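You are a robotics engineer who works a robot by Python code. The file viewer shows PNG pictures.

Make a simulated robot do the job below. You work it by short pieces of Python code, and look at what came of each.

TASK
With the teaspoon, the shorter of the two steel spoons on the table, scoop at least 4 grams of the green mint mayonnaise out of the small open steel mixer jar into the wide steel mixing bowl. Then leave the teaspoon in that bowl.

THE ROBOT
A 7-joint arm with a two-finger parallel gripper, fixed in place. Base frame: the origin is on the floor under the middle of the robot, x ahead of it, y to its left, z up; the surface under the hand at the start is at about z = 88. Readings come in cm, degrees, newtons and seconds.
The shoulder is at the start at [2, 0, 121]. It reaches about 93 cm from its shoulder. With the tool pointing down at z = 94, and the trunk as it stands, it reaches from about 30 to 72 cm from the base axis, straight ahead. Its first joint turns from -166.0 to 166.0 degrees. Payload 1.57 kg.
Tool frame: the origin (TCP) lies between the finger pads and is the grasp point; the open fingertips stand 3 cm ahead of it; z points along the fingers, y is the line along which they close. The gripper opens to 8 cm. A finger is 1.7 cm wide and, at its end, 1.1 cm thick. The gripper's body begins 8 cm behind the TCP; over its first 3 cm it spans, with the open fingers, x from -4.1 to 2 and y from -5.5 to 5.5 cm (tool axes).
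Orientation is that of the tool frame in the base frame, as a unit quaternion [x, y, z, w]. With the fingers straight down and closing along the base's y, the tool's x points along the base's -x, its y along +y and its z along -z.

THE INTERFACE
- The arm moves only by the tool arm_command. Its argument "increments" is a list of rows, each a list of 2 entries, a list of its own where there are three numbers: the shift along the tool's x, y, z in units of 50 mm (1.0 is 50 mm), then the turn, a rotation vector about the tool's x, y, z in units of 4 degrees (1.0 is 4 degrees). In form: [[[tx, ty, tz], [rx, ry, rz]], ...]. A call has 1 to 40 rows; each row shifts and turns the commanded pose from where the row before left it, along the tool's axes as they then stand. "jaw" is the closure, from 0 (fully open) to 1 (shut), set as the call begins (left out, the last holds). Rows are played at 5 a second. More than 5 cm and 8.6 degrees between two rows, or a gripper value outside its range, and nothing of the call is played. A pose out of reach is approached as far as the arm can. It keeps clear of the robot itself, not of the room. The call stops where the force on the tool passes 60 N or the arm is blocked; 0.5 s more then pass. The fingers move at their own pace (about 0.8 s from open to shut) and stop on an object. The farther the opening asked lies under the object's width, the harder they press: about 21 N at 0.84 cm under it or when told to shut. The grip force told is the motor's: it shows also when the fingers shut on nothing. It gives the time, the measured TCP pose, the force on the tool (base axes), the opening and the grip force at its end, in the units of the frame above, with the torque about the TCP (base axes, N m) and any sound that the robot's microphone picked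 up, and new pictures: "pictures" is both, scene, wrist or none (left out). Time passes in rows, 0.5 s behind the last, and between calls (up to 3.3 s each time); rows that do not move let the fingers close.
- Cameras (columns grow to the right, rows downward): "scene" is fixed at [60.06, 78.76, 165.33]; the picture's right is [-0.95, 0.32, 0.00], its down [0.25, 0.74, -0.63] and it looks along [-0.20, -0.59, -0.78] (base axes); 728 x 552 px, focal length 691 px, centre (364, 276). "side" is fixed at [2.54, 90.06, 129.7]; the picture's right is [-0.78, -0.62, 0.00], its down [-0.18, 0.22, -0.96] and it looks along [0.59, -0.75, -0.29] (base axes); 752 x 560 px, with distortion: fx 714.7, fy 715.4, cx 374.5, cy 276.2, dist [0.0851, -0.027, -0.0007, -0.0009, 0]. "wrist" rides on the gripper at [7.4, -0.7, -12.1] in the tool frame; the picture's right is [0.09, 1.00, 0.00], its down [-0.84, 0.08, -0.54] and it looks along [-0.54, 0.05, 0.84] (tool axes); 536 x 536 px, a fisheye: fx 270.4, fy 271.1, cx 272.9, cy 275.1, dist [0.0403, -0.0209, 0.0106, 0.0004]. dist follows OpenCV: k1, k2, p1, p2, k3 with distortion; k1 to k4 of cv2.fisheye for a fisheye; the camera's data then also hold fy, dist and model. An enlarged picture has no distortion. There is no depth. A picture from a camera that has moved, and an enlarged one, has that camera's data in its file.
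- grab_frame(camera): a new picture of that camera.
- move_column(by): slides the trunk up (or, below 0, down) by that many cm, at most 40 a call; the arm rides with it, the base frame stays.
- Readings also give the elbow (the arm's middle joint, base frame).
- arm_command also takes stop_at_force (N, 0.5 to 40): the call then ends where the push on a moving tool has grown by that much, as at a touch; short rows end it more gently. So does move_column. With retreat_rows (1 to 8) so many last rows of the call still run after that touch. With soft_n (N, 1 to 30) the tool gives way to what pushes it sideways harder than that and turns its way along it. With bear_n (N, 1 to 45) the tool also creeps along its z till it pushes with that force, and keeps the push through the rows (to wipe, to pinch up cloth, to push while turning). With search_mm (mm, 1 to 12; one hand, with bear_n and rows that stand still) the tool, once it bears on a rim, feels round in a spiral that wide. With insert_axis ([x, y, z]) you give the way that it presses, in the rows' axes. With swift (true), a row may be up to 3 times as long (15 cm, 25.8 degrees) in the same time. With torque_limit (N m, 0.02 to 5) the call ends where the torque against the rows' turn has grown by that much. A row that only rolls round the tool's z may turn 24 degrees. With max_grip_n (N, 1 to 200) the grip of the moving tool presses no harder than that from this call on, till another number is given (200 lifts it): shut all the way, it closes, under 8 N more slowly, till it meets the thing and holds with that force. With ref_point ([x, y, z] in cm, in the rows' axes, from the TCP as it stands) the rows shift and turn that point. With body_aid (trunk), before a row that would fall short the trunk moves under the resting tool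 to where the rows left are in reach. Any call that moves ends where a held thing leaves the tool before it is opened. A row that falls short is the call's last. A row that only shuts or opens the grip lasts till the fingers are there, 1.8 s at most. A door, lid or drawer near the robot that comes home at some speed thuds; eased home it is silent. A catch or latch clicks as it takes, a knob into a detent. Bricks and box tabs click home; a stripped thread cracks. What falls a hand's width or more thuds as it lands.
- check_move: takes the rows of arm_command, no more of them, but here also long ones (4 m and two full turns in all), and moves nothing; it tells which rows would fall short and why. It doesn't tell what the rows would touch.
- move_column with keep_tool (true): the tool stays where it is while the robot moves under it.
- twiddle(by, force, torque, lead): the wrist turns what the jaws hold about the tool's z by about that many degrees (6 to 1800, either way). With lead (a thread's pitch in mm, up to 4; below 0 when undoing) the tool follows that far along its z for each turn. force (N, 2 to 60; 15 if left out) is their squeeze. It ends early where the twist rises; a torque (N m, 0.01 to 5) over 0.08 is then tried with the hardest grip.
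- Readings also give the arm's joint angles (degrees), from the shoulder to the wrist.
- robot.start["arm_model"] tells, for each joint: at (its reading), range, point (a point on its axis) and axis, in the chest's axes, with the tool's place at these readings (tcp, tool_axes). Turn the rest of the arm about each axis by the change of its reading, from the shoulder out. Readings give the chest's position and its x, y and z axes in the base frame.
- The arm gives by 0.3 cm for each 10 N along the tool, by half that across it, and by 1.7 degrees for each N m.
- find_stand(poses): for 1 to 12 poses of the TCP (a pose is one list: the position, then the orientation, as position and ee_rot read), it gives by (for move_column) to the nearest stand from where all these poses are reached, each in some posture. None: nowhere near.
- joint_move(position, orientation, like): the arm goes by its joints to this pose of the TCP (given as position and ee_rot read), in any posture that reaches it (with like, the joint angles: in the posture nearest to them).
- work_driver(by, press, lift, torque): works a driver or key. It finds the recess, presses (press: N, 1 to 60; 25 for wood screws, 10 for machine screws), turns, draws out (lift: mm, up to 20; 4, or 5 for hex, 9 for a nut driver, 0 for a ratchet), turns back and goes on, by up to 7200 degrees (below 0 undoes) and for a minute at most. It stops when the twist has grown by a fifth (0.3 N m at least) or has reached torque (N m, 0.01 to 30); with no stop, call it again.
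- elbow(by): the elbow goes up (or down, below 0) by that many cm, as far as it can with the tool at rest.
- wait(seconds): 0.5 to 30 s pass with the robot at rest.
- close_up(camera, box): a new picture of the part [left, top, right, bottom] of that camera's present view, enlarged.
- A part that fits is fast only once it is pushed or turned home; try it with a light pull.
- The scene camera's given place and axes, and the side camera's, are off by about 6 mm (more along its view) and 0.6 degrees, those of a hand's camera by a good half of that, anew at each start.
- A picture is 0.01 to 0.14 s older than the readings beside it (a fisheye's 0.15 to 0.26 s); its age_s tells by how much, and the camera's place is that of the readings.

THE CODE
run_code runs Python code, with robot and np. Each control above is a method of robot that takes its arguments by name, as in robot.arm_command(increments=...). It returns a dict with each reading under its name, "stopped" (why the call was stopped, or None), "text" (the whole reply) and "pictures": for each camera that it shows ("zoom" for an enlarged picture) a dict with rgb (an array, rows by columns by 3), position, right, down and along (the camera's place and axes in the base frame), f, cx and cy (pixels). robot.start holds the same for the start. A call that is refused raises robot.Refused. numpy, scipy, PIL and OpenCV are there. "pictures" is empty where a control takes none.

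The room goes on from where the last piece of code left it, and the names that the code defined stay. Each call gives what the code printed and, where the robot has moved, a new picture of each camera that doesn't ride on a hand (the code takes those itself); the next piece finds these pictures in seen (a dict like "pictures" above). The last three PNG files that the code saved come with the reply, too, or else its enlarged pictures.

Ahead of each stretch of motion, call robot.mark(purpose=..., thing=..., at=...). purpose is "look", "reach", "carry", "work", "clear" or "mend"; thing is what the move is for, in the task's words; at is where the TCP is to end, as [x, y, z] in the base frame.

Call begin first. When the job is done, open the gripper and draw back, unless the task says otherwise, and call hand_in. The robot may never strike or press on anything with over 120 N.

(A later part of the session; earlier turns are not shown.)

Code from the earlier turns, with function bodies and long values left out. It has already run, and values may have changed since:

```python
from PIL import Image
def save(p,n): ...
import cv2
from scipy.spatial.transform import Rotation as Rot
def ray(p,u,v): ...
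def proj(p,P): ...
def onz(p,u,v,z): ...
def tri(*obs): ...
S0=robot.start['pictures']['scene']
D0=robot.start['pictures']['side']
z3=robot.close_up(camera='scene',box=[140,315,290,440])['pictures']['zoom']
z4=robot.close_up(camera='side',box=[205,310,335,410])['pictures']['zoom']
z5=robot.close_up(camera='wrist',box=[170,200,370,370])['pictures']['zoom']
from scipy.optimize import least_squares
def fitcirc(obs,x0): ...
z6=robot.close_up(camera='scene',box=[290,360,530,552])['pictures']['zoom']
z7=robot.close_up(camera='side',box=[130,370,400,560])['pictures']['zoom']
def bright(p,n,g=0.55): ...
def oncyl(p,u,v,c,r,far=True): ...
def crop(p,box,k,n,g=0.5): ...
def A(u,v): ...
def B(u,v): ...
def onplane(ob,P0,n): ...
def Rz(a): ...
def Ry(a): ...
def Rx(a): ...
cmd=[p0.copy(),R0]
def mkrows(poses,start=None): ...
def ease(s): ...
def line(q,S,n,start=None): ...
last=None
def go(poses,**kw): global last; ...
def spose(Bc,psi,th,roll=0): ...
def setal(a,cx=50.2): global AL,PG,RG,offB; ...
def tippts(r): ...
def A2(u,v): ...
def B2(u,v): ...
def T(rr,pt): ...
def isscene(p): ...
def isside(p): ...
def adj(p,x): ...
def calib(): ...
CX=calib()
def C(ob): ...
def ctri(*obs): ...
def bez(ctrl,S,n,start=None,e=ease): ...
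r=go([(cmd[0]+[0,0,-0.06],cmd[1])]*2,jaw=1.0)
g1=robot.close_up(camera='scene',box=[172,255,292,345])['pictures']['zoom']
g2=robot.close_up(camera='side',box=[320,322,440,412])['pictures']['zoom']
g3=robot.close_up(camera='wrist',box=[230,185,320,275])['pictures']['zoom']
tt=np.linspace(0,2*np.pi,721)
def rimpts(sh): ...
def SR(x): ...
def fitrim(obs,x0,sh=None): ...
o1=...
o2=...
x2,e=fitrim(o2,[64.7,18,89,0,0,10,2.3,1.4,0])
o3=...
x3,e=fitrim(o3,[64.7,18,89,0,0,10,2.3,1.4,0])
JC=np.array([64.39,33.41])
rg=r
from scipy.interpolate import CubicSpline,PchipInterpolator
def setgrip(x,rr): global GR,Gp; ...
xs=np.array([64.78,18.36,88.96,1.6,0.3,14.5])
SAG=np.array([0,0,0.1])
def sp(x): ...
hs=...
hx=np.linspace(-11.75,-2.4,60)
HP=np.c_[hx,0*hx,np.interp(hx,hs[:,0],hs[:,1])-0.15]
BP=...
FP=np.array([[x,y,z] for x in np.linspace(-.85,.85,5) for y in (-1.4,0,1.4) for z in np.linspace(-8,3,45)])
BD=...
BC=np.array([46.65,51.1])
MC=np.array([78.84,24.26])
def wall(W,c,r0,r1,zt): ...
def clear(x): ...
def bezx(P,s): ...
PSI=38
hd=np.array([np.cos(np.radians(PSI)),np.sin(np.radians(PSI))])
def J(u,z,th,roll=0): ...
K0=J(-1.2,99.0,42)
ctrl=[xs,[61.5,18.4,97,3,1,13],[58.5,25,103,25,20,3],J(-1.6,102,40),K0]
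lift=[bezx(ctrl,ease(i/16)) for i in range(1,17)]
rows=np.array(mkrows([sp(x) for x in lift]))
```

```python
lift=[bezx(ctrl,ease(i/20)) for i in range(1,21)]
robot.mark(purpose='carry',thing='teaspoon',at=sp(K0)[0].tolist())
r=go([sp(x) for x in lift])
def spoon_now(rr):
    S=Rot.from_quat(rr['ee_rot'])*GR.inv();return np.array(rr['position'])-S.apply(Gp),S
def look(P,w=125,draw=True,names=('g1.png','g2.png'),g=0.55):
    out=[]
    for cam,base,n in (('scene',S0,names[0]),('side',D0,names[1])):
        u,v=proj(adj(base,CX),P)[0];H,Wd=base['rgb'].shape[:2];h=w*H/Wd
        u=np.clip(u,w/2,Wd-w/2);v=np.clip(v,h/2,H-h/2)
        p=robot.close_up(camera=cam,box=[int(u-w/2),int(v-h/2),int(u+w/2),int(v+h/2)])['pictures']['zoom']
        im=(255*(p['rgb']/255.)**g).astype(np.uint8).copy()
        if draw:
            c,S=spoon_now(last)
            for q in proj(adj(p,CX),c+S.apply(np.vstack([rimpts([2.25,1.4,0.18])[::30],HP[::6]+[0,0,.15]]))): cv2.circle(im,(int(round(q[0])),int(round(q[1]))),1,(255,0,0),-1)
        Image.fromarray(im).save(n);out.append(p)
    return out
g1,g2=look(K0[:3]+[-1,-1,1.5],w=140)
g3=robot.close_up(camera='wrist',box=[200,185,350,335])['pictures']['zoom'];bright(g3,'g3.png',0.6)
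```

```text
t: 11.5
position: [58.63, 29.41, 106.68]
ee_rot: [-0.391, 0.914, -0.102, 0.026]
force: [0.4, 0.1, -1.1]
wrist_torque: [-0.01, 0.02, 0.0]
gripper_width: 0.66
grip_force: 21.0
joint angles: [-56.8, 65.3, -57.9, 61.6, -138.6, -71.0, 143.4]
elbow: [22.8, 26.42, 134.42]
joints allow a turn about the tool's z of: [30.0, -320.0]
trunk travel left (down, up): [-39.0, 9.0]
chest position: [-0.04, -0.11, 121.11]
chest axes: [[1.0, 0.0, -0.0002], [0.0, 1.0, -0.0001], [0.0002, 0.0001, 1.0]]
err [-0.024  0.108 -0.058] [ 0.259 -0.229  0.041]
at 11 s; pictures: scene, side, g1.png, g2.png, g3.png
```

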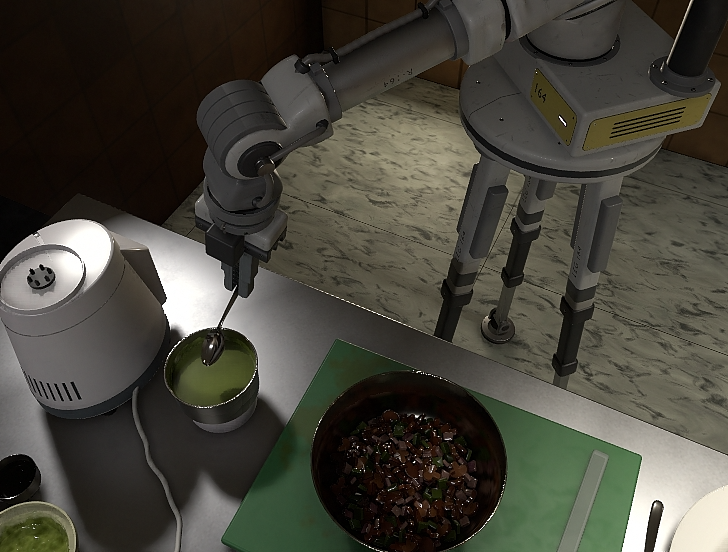

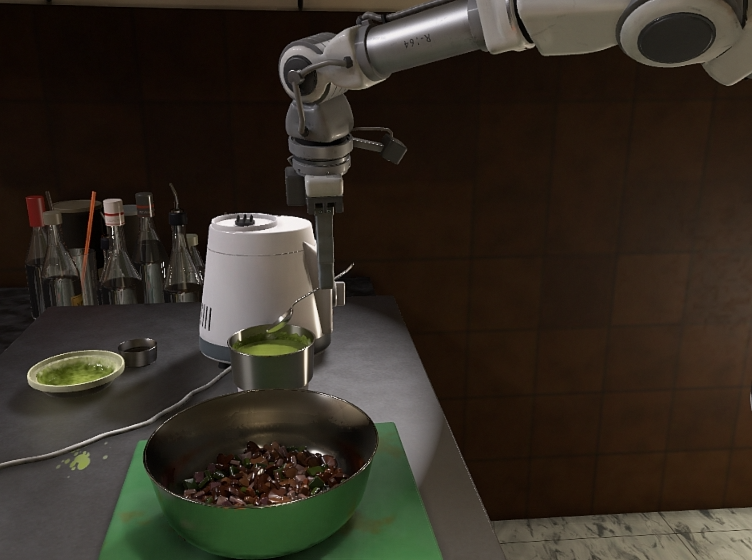

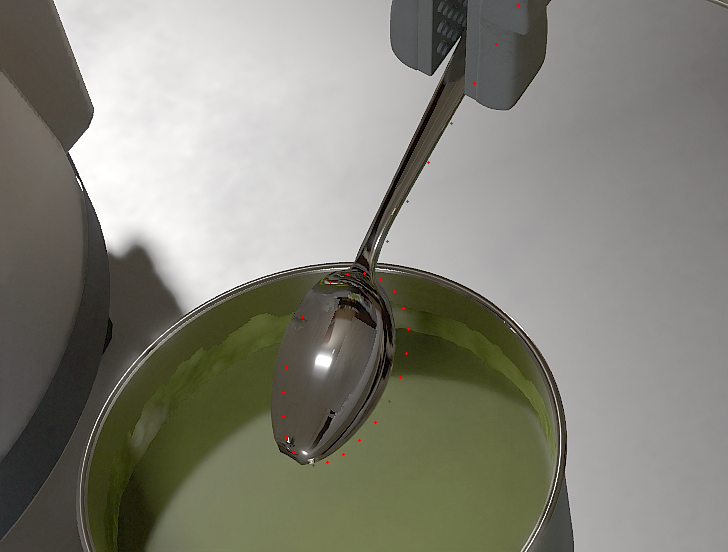

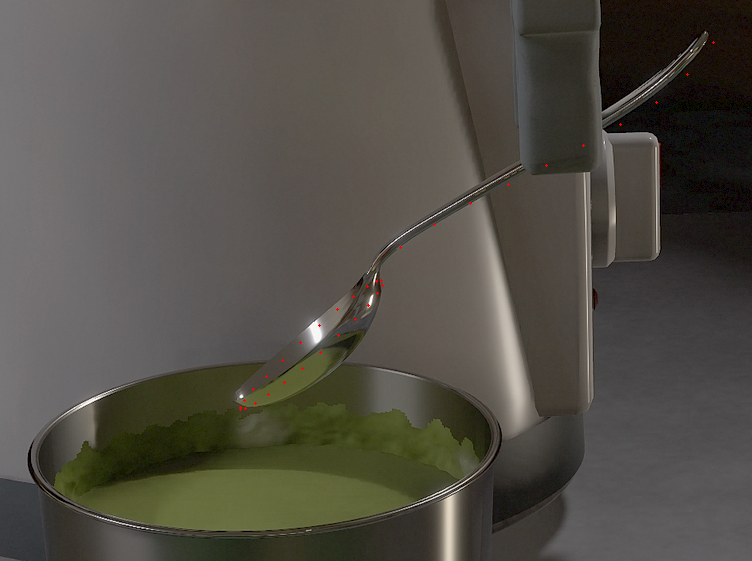

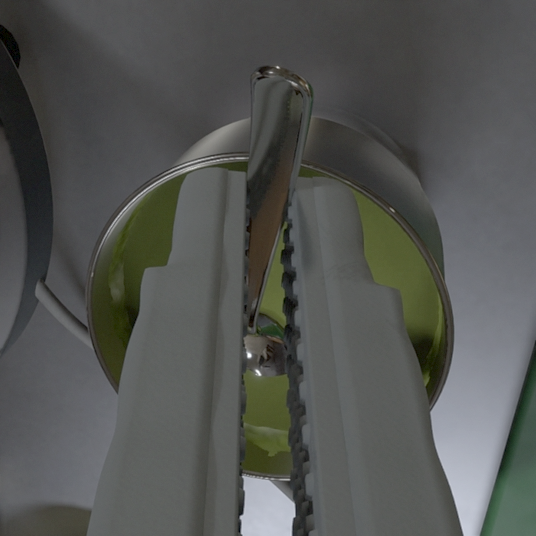

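```python
o4=[((g1,291,459),0),((g2,236,401),0)]+[((g1,)+u,-1) for u in [(272,420),(273,370),(288,328),(315,287)]]+[((g1,)+u,1) for u in [(388,302),(393,345),(378,395),(350,435),(320,458)]]+[((g2,)+u,-1) for u in [(260,369),(300,335),(340,300)]]+[((g2,)+u,1) for u in [(270,385),(310,354),(345,318)]]
x4,e=fitrim(o4,K0,sh=[2.25,1.4,0.18]);print(x4,e)
c,S=spoon_now(r);print(c,S.as_euler('ZYX',degrees=True))
for nm,ob in (('tip',[(g1,291,459),(g2,236,401)]),('neck',[(g1,363,270),(g2,373,269)]),('end',[(g2,706,33),(g3,279,73)])):
    P=ctri(*ob);print(nm,P,S.inv().apply(P[0]-c))
print('finger',ctri((g1,465,95),(g2,520,160)),T(r,[-.85,.38,3]))
print('jar by wrist',fitcirc([(g3,[(86,305),(454,335),(220,154),(320,168),(130,195),(420,242),(105,377),(265,480)])],[64,33,97,5]))
for uv in [(86,305),(454,335),(220,154),(320,168),(130,195),(420,242),(105,377),(265,480)]:
    P=onz(g3,*uv,96.64);print(P[:2]-JC,np.hypot(*(P[:2]-JC)))
```

```text
[63.678 32.721 99.12  38.111 41.467  0.771] 0.06779264803427186
[63.448 32.817 99.076] [38.098 41.66   0.085]
tip (array([64.976, 33.773, 97.654]), [0.0, 0.0]) [ 2.284 -0.19   0.13 ]
neck (array([ 62.441,  31.693, 100.878]), [0.03, 0.03]) [-2.308 -0.263  0.359]
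end (array([ 56.448,  26.792, 106.386]), [0.15, 0.15]) [-11.752  -0.423  -0.671]
finger (array([ 59.414,  29.928, 103.666]), [0.06, 0.06]) [ 59.331  29.78  103.64 ]
jar by wrist (array([ 58.432,  29.44 , 107.62 ,   2.714]), np.float64(0.02319636598117785))
[ 3.851 -3.682] 5.327976702547421
[-4.736  2.701] 5.452165304872037
[-2.508 -5.012] 5.6041497413521055
[-4.475 -3.24 ] 5.524877066019301
[ 0.343 -5.523] 5.533595797724723
[-5.479 -0.132] 5.480440349020013
[ 5.094 -1.486] 5.306670358950629
[3.093 4.168] 5.190737657258138
at 11 s; pictures: none, as the robot has not moved
```

```python
setgrip(np.array([63.66,32.70,99.15,38.8,41.9,0.6]),r)
def spl(ts,ks):
    f=PchipInterpolator(np.r_[ts[0]-1,ts,ts[-1]+1],np.vstack([ks[0],ks,ks[-1]]),axis=0)
    return [f(t) for t in np.arange(ts[0]+1,ts[-1]+1)]
def xnow():
    S=cmd[1]*GR.inv();return np.r_[cmd[0]-SAG-S.apply(Gp),S.as_euler('ZYX',degrees=True)]
ks=[xnow(),J(-0.5,95.4,42),J(0.4,94.35,40),J(1.6,94.1,36),J(2.45,94.05,33),J(2.5,95.3,24),J(2.25,97.0,12),J(2.0,99.0,0)]
ts=[0,5,9,13,17,20,22,25]
scoop=spl(ts,ks)
for x in scoop: print(np.r_[(x[:2]-JC)@hd,x[2],x[4]],clear(x)[:5])
print(robot.check_move(increments=mkrows([sp(x) for x in scoop]))['text'])
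rows=np.array(mkrows([sp(x) for x in scoop]));print(np.linalg.norm(rows,axis=2).max(0)*[5,4])
```

```text
[-1.066 98.752 42.23 ] [ 3.178  4.352  6.455 96.951  5.982]
[-0.966 97.963 42.2  ] [ 2.84   3.762  5.657 96.163  5.861]
[-0.824 96.967 42.15 ] [ 2.555  3.161  4.648 95.167  5.707]
[-0.662 96.025 42.083] [ 2.498  2.594  3.689 94.227  5.556]
[-0.5 95.4 42. ] [ 2.641  2.144  3.04  93.603  5.445]
[-0.321 95.041 41.761] [ 2.815  1.904  2.637 93.249  5.348]
[-0.101 94.735 41.288] [ 3.025  1.704  2.264 92.953  5.226]
[ 0.144 94.5   40.67 ] [ 3.124  1.55   1.954 92.73   5.102]
[ 0.4  94.35 40.  ] [ 2.85   1.462  1.739 92.594  4.996]
[ 0.685 94.258 39.161] [ 2.542  1.413  1.561 92.519  4.902]
[ 1.004 94.185 38.095] [ 2.196  1.361  1.375 92.469  4.807]
[ 1.321 94.132 36.982] [ 1.852  1.31   1.182 92.44   4.722]
[ 1.6 94.1 36. ] [ 1.549  1.269  1.021 92.43   4.656]
[ 1.867 94.08  35.281] [ 1.264  1.258  0.9   92.427  4.599]
[ 2.135 94.065 34.689] [ 0.983  1.265  0.781 92.422  4.544]
[ 2.347 94.054 34.003] [ 0.755  1.246  0.672 92.424  4.5  ]
[ 2.45 94.05 33.  ] [ 0.629  1.14   0.535 92.439  4.48 ]
[ 2.476 94.247 31.027] [ 0.56   1.061  0.468 92.675  4.507]
[ 2.494 94.722 27.877] [ 0.479  1.087  0.525 93.215  4.578]
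[ 2.5 95.3 24. ] [ 0.403  1.128  0.607 93.867  4.669]
[ 2.4   96.105 18.193] [ 0.417  1.141  0.706 94.775  4.817]
[ 2.25 97.   12.  ] [ 0.501  1.225  0.827 95.757  4.991]
[ 2.14  97.853  6.727] [ 0.911  1.38   0.993 96.661  5.148]
[ 2.042 98.649  2.03 ] [ 1.631  1.557  1.135 97.48   5.294]
[ 2. 99.  0.] [ 1.989  1.637  1.174 97.83   5.359]
every row is in reach
[1.015 6.193]
at 11 s; pictures: scene, side
```

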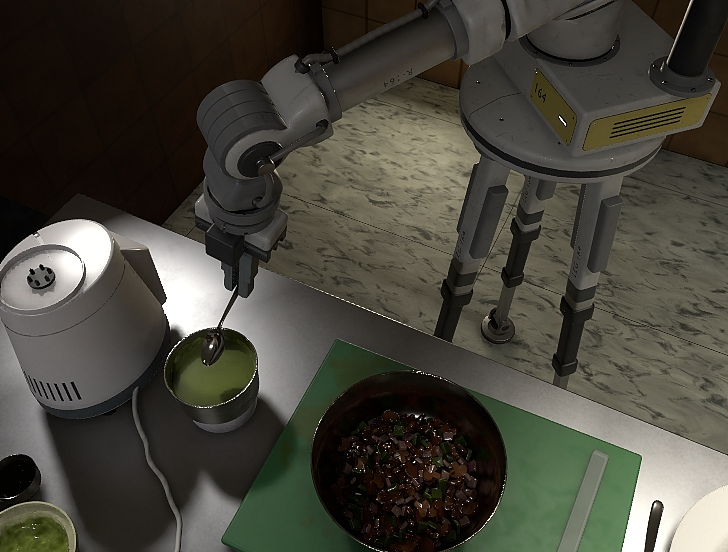

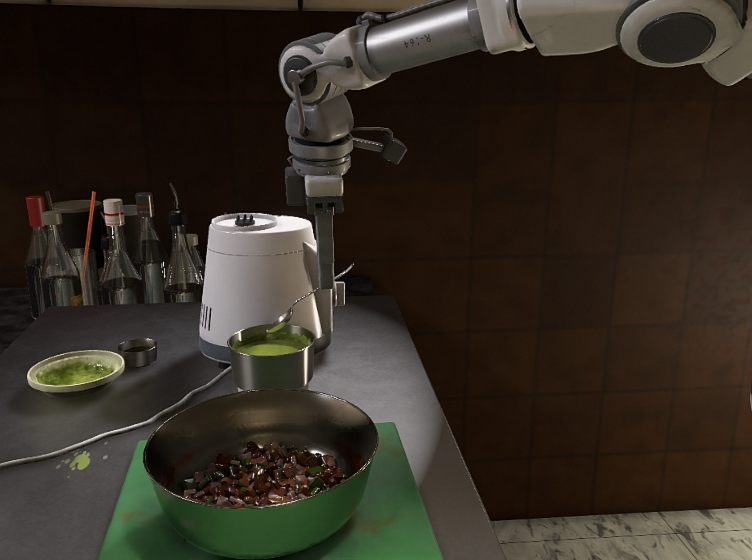

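```python
robot.mark(purpose='work',thing='green mint mayonnaise in the mixer jar',at=sp(scoop[16])[0].tolist())
r=go([sp(x) for x in scoop[:17]],stop_at_force=3.0)
g1,g2=look(np.r_[JC-1,96.5],w=135)
g3=robot.close_up(camera='wrist',box=[200,185,350,335])['pictures']['zoom'];bright(g3,'g3.png',0.6)
```

```text
t: 15.9
position: [60.24, 31.05, 100.64]
ee_rot: [-0.379, 0.916, -0.085, 0.101]
force: [0.2, -0.2, -0.1]
wrist_torque: [-0.03, 0.01, 0.01]
gripper_width: 0.66
grip_force: 20.6
joint angles: [-58.2, 68.9, -55.6, 66.9, -131.7, -55.9, 142.5]
elbow: [22.51, 27.75, 132.4]
joints allow a turn about the tool's z of: [30.0, -330.0]
trunk travel left (down, up): [-39.0, 9.0]
chest position: [-0.05, -0.12, 121.11]
chest axes: [[1.0, 0.0, -0.0001], [0.0, 1.0, 0.0], [0.0001, 0.0, 1.0]]
err [-0.131  0.013 -0.019] [0.051 0.033 0.018]
at 16 s; pictures: scene, side, g1.png, g2.png, g3.png
```

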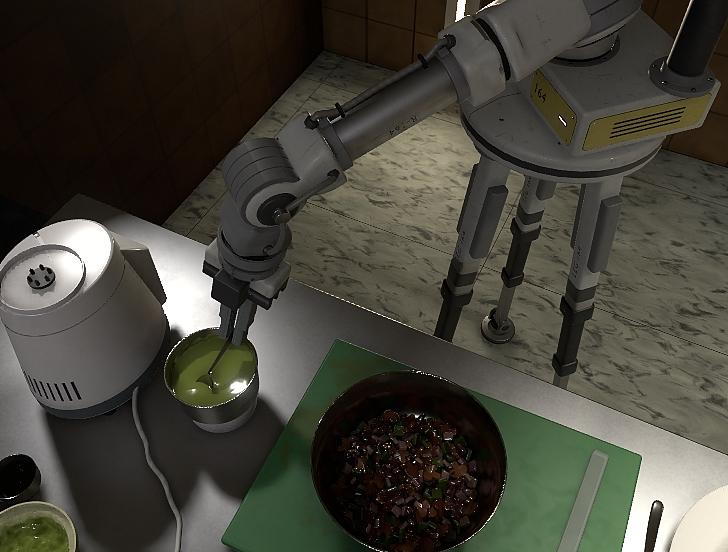

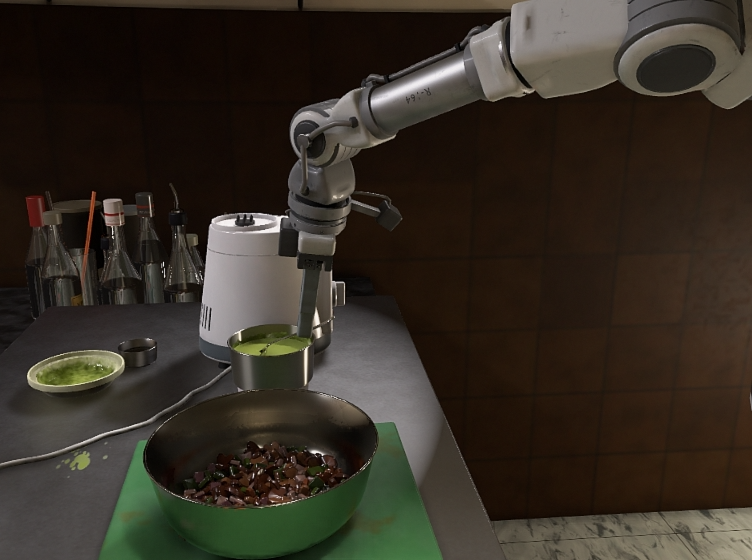

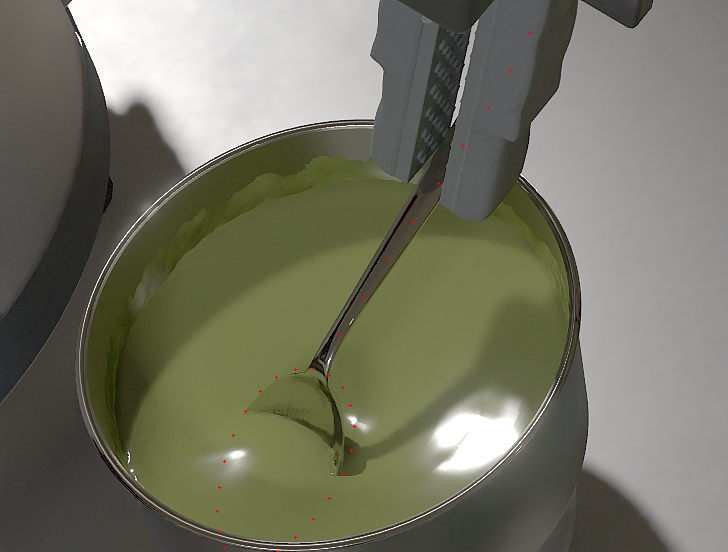

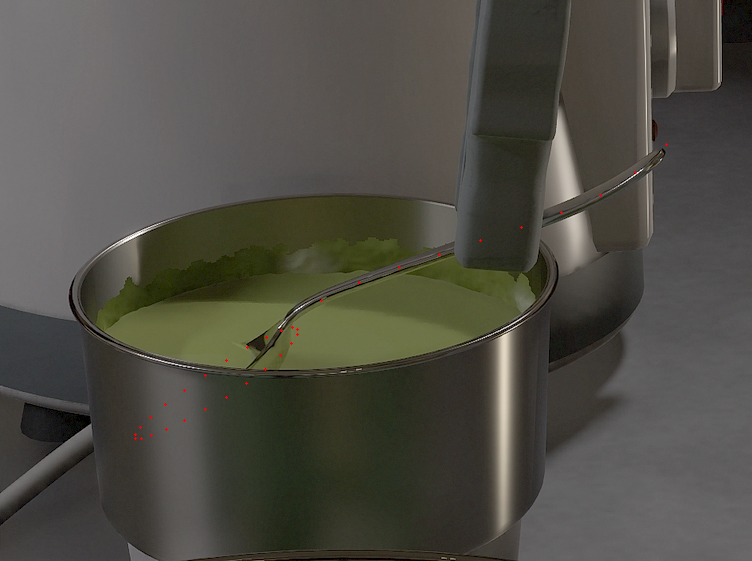

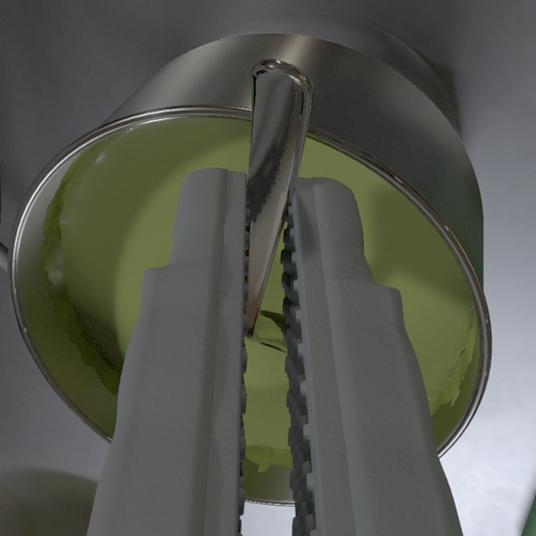

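```python
up=spl([0,4,7,11],[xnow(),J(2.45,95.35,24),J(2.2,97.05,12),J(2.0,99.2,0)])
robot.mark(purpose='work',thing='green mint mayonnaise in the mixer jar',at=sp(up[-1])[0].tolist())
r=go([sp(x) for x in up])
g1,g2=look(np.r_[JC,97.5],w=122,draw=False)
g3=robot.close_up(camera='wrist',box=[230,235,320,325])['pictures']['zoom'];bright(g3,'g3.png',0.6)
```

```text
t: 18.7
position: [58.15, 29.26, 100.87]
ee_rot: [-0.328, 0.87, -0.005, 0.368]
force: [0.6, -0.5, 0.1]
wrist_torque: [-0.03, -0.01, 0.03]
gripper_width: 0.65
grip_force: 21.2
joint angles: [-21.9, 44.5, 10.5, 104.6, -135.2, 17.0, 116.9]
elbow: [27.38, 10.8, 144.5]
joints allow a turn about the tool's z of: [140.0, -320.0]
trunk travel left (down, up): [-39.0, 9.0]
chest position: [-0.06, -0.12, 121.09]
chest axes: [[1.0, 0.0, 0.0], [0.0, 1.0, 0.0], [0.0, 0.0, 1.0]]
err [ 0.027 -0.021 -0.034] [0.091 0.054 0.246]
at 19 s; pictures: scene, side, g1.png, g2.png, g3.png
```

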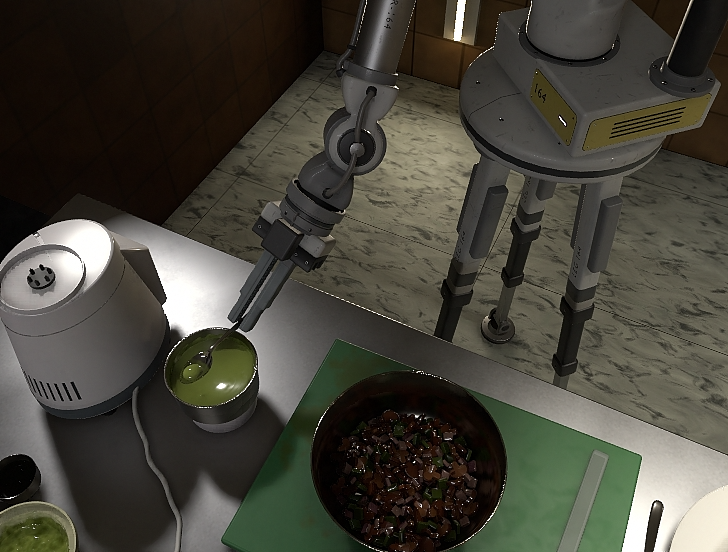

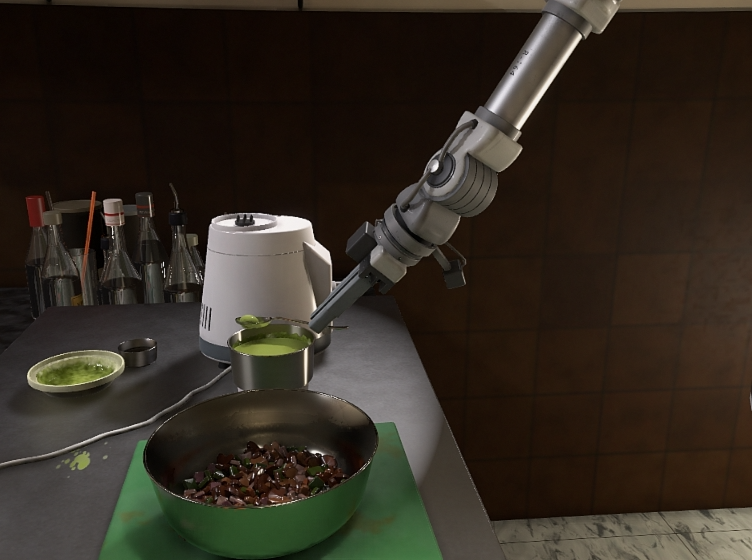

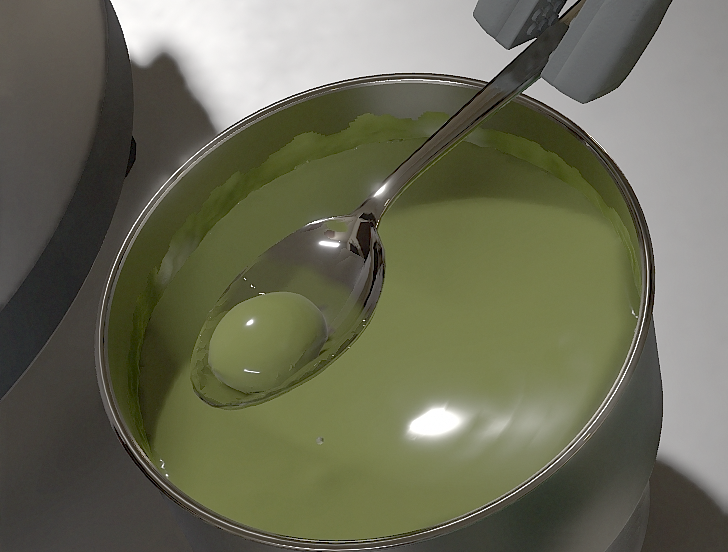

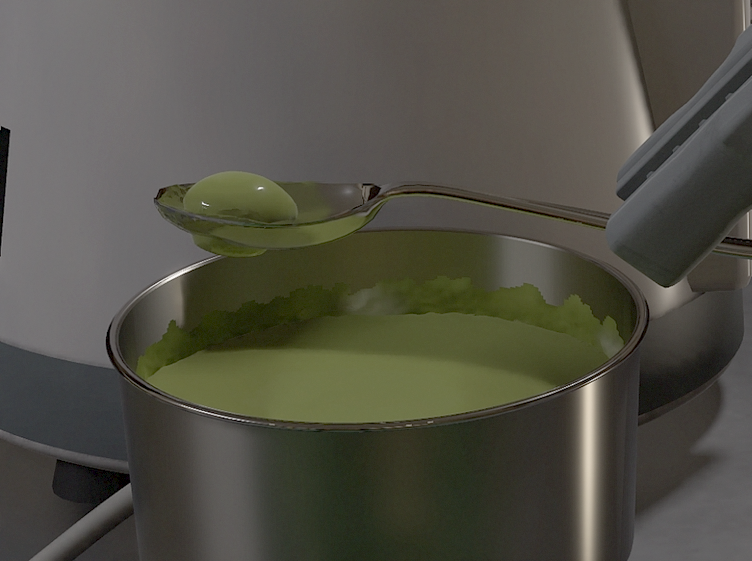

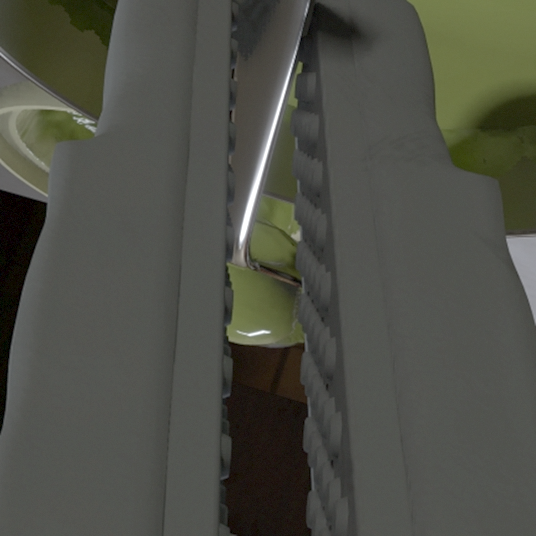

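```python
sc1=(g1,g2,r)
for a,b in [((443,293),(518,347)),((425,325),(450,347)),((371,318),(395,312)),((218,303),(356,286)),((185,441),(192,328)),((211,322),(323,291)),((505,316),(520,385))]:
    print(ctri((z6,)+a,(z7,)+b))
def Bp(u,v,z,psi,th,roll):
    h=np.array([np.cos(np.radians(48)),np.sin(np.radians(48))]);l=np.array([-h[1],h[0]])
    return np.r_[BC+u*h+v*l,z,psi,th,roll]
x0=xnow()
def carry_path(x0,endx):
    return spl([0,5,12,18,26,33],[x0,np.r_[0.7*x0[:2]+0.3*BC,100.2,42,0,0],Bp(0.7,-4.5,100.2,52,3,2),Bp(0.3,-1.8,98.6,56,22,25),Bp(0,-1,96.6,58,40,72),endx])
path=carry_path(x0,Bp(0,-0.8,95.8,58,45,105))
for x in path: print(x,clear(x))
print(robot.check_move(increments=mkrows([sp(x) for x in path]))['text'])
rows=np.array(mkrows([sp(x) for x in path]));print(np.linalg.norm(rows,axis=2).max(0)*[5,4])
q,R=sp(path[-1]);print(q,R.apply([0,0,1]),q+R.apply([7.4,-.7,-12.1]),q+R.apply([0,0,-22.5]))
```

```text
(array([42.488, 50.145, 93.006]), [1.06, 1.06])
(array([43.859, 51.492, 93.304]), [0.78, 0.78])
(array([46.056, 51.231, 93.872]), [0.33, 0.33])
(array([51.176, 48.117, 91.563]), [0.1, 0.1])
(array([54.065, 52.919, 91.187]), [0.07, 0.07])
(array([51.756, 48.958, 91.64 ]), [0.06, 0.06])
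(array([40.69 , 51.905, 93.303]), [1.01, 1.01])
[65.564 34.977 99.304 38.254  0.     0.   ] [ 2.276  1.961  1.545 98.134  5.931 12.806 12.202]
[64.529 35.846 99.552 38.923  0.     0.   ] [ 2.358  2.32   2.189 98.382  7.324 11.674 11.766]
[63.116 37.041 99.848 39.865  0.     0.   ] [ 2.15   2.888  2.979 98.678  9.227 10.131 11.257]
[ 61.578  38.355 100.096  40.938   0.      0.   ] [ 2.244  3.491  3.836 98.926 11.294  8.343 10.796]
[ 60.171  39.579 100.2    42.      0.      0.   ] [ 2.826  4.171  4.783 99.03  13.182  6.656 10.409]
[ 58.782  40.844 100.2    43.186   0.072   0.044] [ 3.925  5.343  5.856 99.03  15.069  5.012 10.057]
[ 57.204  42.333 100.2    44.645   0.28    0.175] [ 5.621  7.049  7.282 99.03  17.248  3.335  9.796]
[ 55.55   43.917 100.2    46.263   0.615   0.388] [ 7.628  9.032  8.937 99.03  19.535  2.184  9.676]
[ 53.935  45.465 100.2    47.924   1.065   0.68 ] [ 9.698 11.055 10.65  99.03  21.766  1.97   9.711]
[ 52.473  46.85  100.2    49.511   1.62    1.049] [11.597 12.914 12.239 99.031 23.776  1.976  9.877]
[ 51.278  47.941 100.2    50.908   2.268   1.49 ] [13.143 14.423 13.543 99.031 25.394  2.208 10.136]
[ 50.463  48.609 100.2    52.      3.      2.   ] [14.151 15.407 14.403 99.027 26.449  2.468 10.439]
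[ 49.909  48.999 100.117  52.87    4.574   3.443] [14.775 16.021 14.972 98.935 27.109  2.687 10.906]
[49.423 49.337 99.9   53.672  7.432  6.405] [15.299 16.531 15.498 98.699 27.66   2.962 11.602]
[49.007 49.622 99.594 54.397 11.088 10.463] [15.722 16.947 15.955 98.355 27.138  3.203 12.414]
[48.661 49.849 99.245 55.033 15.059 15.196] [16.069 17.273 16.29  97.944 26.436  3.357 13.222]
[48.388 50.016 98.898 55.571 18.858 20.182] [16.346 17.511 16.533 97.527 25.672  3.494 13.611]
[48.188 50.119 98.6   56.    22.    25.   ] [16.551 17.665 16.701 97.166 24.933  3.59  13.76 ]
[48.034 50.183 98.333 56.371 24.687 29.966] [16.718 17.767 16.825 96.838 24.167  3.655 13.581]
[47.895 50.237 98.055 56.731 27.394 35.555] [16.889 17.85  16.945 96.497 23.093  3.716 13.311]
[47.771 50.282 97.774 57.068 30.05  41.585] [17.066 17.917 17.003 96.152 21.809  3.779 12.814]
[47.663 50.319 97.497 57.372 32.58  47.875] [17.25  17.972 16.928 95.815 20.266  3.846 12.15 ]
[47.571 50.351 97.233 57.629 34.913 54.243] [17.438 18.018 16.729 95.494 18.863  3.918 11.387]
[47.495 50.38  96.991 57.827 36.976 60.508] [17.624 18.056 16.43  95.209 17.689  3.993 10.66 ]
[47.436 50.406 96.777 57.955 38.696 66.488] [17.796 18.088 16.066 94.95  16.811  4.065 10.001]
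[47.393 50.431 96.6   58.    40.    72.   ] [17.95  18.116 15.68  94.743 16.257  4.127  9.429]
[47.36  50.457 96.441 58.    41.065 77.662] [18.107 18.141 15.25  94.566 15.979  4.19   8.888]
[47.328 50.483 96.283 58.    42.085 83.867] [18.27  18.167 14.762 94.384 16.014  4.268  8.359]
[47.301 50.508 96.133 58.    43.018 90.1  ] [18.41  18.193 14.293 94.214 16.124  4.358  7.897]
[47.278 50.531 96.001 58.    43.82  95.846] [18.499 18.218 13.946 94.071 16.447  4.44   7.536]
[ 47.26   50.549  95.895  58.     44.446 100.588] [18.523 18.239 13.734 93.961 16.621  4.452  7.285]
[ 47.249  50.56   95.825  58.     44.854 103.811] [18.513 18.255 13.631 93.891 16.404  4.416  7.137]
[ 47.245  50.565  95.8    58.     45.    105.   ] [18.504 18.26  13.601 93.866 16.26   4.4    7.087]
every row is in reach
[2.017 6.651]
[ 45.202  44.077 102.724] [-0.409  0.78  -0.474] [ 43.791  33.543 112.142] [ 54.408  26.534 113.389]
at 19 s; pictures: scene, side
```

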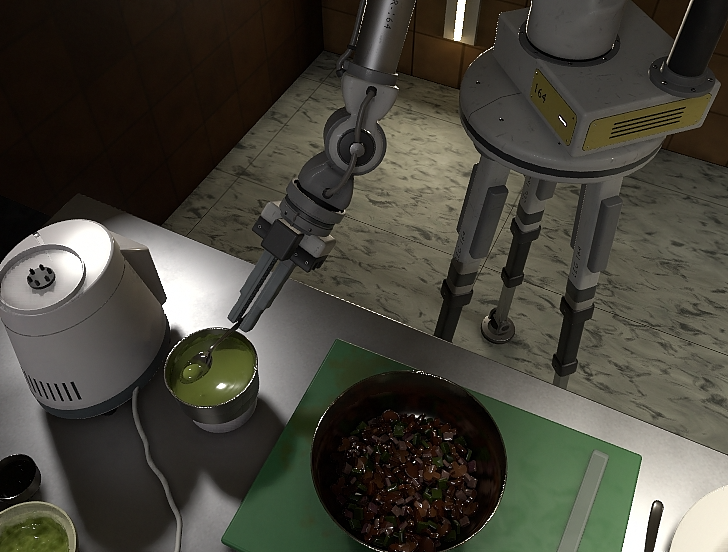

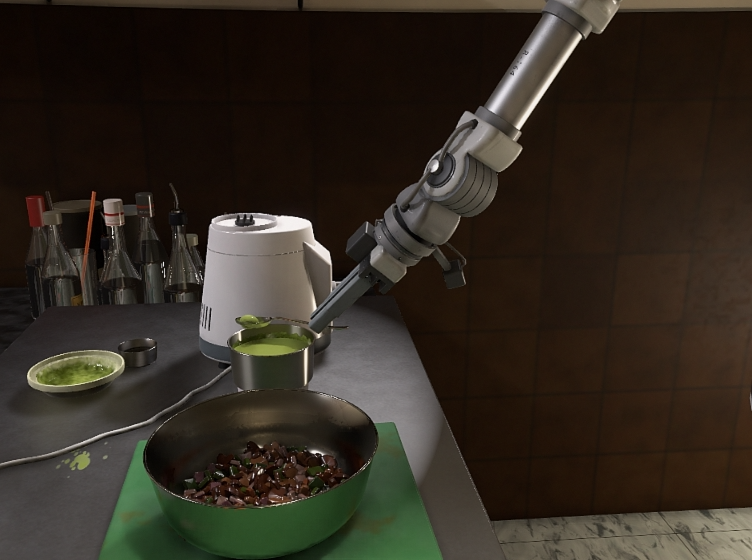

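```python
hz=[]
for a,b in [((425,325),(372,180)),((443,293),(361,165)),((440,387),(400,185)),((331,203),(290,187)),((400,428),(404,207)),((505,316),(384,144))]:
    P=ctri((z6,)+a,(z5,)+b);print(P);hz.append(P[0][2])
if np.median(hz)<93:
    robot.mark(purpose='carry',thing='green mint mayonnaise into the mixing bowl',at=sp(path[-1])[0].tolist())
    r=go([sp(x) for x in path])
    g1,g2=look(np.r_[BC,94.5],w=160,draw=False)
    g3=robot.close_up(camera='wrist',box=[200,205,350,355])['pictures']['zoom'];bright(g3,'g3.png',0.6)
```

```text
(array([44.045, 51.678, 92.031]), [0.11, 0.11])
(array([42.877, 50.636, 91.916]), [0.12, 0.12])
(array([44.38 , 54.034, 91.804]), [0.14, 0.14])
(array([45.606, 45.395, 91.344]), [0.14, 0.14])
(array([46.399, 54.873, 91.581]), [0.23, 0.23])
(array([40.963, 52.172, 91.8  ]), [0.19, 0.19])
t: 26.3
position: [45.27, 44.18, 102.68]
ee_rot: [0.088, 0.854, 0.427, -0.284]
force: [-0.3, -0.3, -0.9]
wrist_torque: [0.0, 0.0, -0.02]
gripper_width: 0.65
grip_force: 21.3
joint angles: [6.5, 81.6, 65.5, 76.2, -4.5, 48.0, 35.5]
elbow: [38.02, -0.91, 124.85]
joints allow a turn about the tool's z of: [170.0, -240.0]
trunk travel left (down, up): [-39.0, 9.0]
chest position: [-0.05, -0.11, 121.05]
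chest axes: [[1.0, 0.0, -0.0001], [0.0, 1.0, -0.0001], [0.0001, 0.0001, 1.0]]
err [ 0.068  0.103 -0.044] [ 0.054 -0.109  0.118]
at 27 s; pictures: scene, side, g1.png, g2.png, g3.png
```

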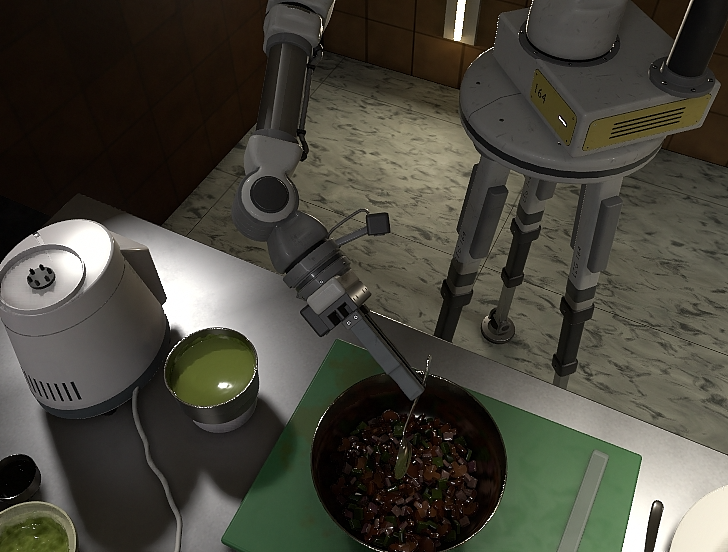

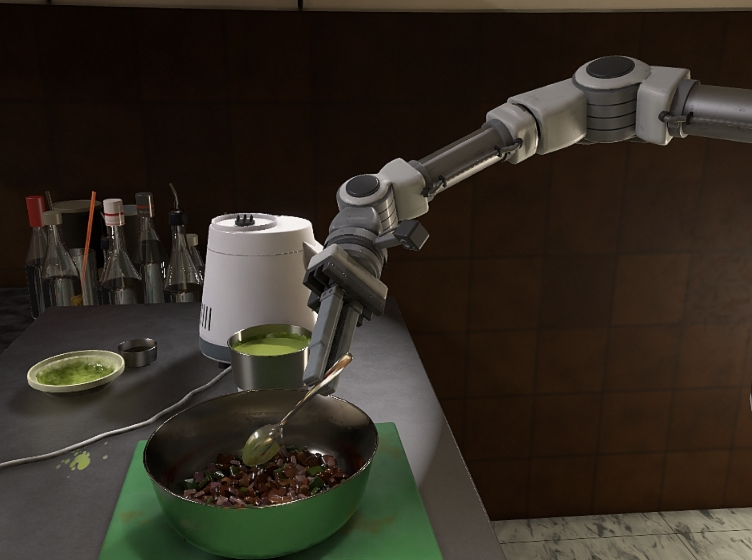

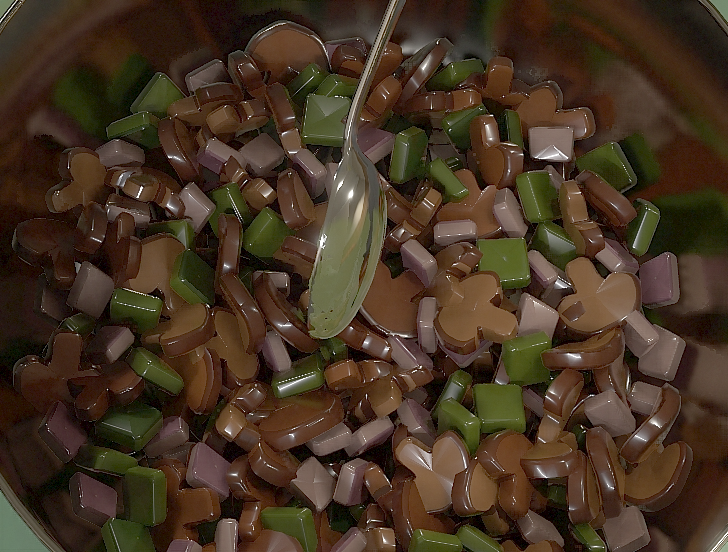

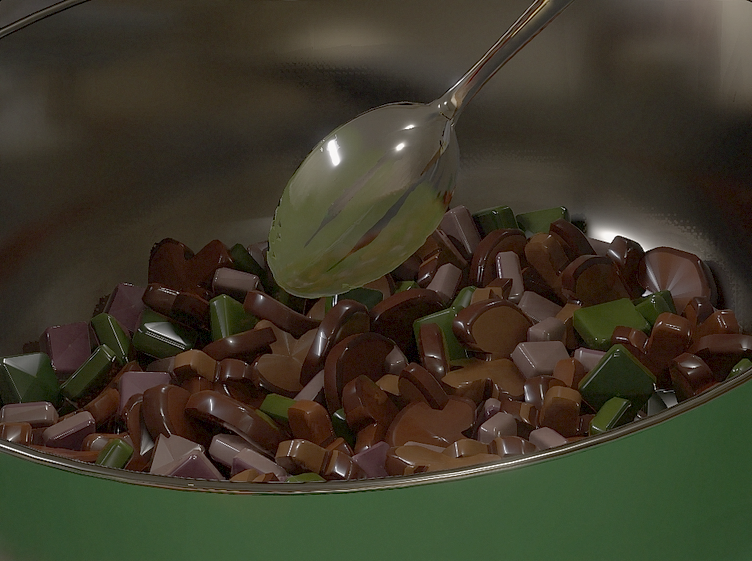

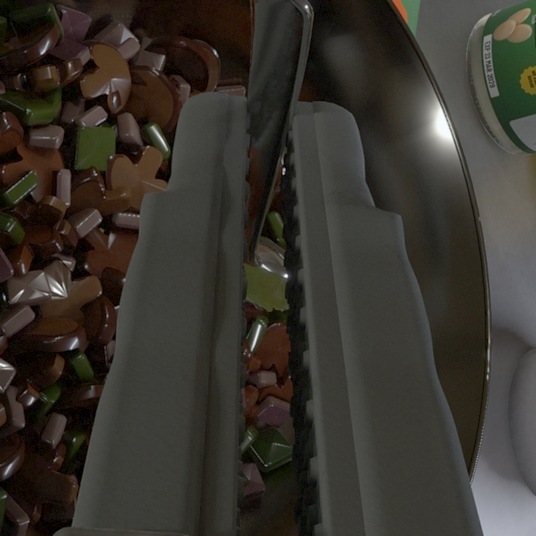

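```python
k1=robot.close_up(camera='scene',box=[290,360,530,552])['pictures']['zoom']
k2=robot.close_up(camera='side',box=[130,370,400,560])['pictures']['zoom']
def gam(a,g=0.5): return (255*(a/255.)**g).astype(np.uint8)
top=np.hstack([gam(z6['rgb'])[170:420,200:470],gam(k1['rgb'])[170:420,200:470]])
bot=np.hstack([gam(z7['rgb'])[200:420,240:510],gam(k2['rgb'])[200:420,240:510]])
im=Image.fromarray(np.vstack([top,bot]));im.resize((im.width*5//2,im.height*5//2),Image.LANCZOS).save('k1.png')
k3=robot.close_up(camera='scene',box=[160,320,400,500])['pictures']['zoom'];bright(k3,'k3.png',0.6)
k4=robot.close_up(camera='wrist',box=[230,240,320,330])['pictures']['zoom'];crop(k4,(150,150,400,400),3,'k4.png',0.6)
```

```text
at 27 s; pictures: k1.png, k3.png, k4.png
```

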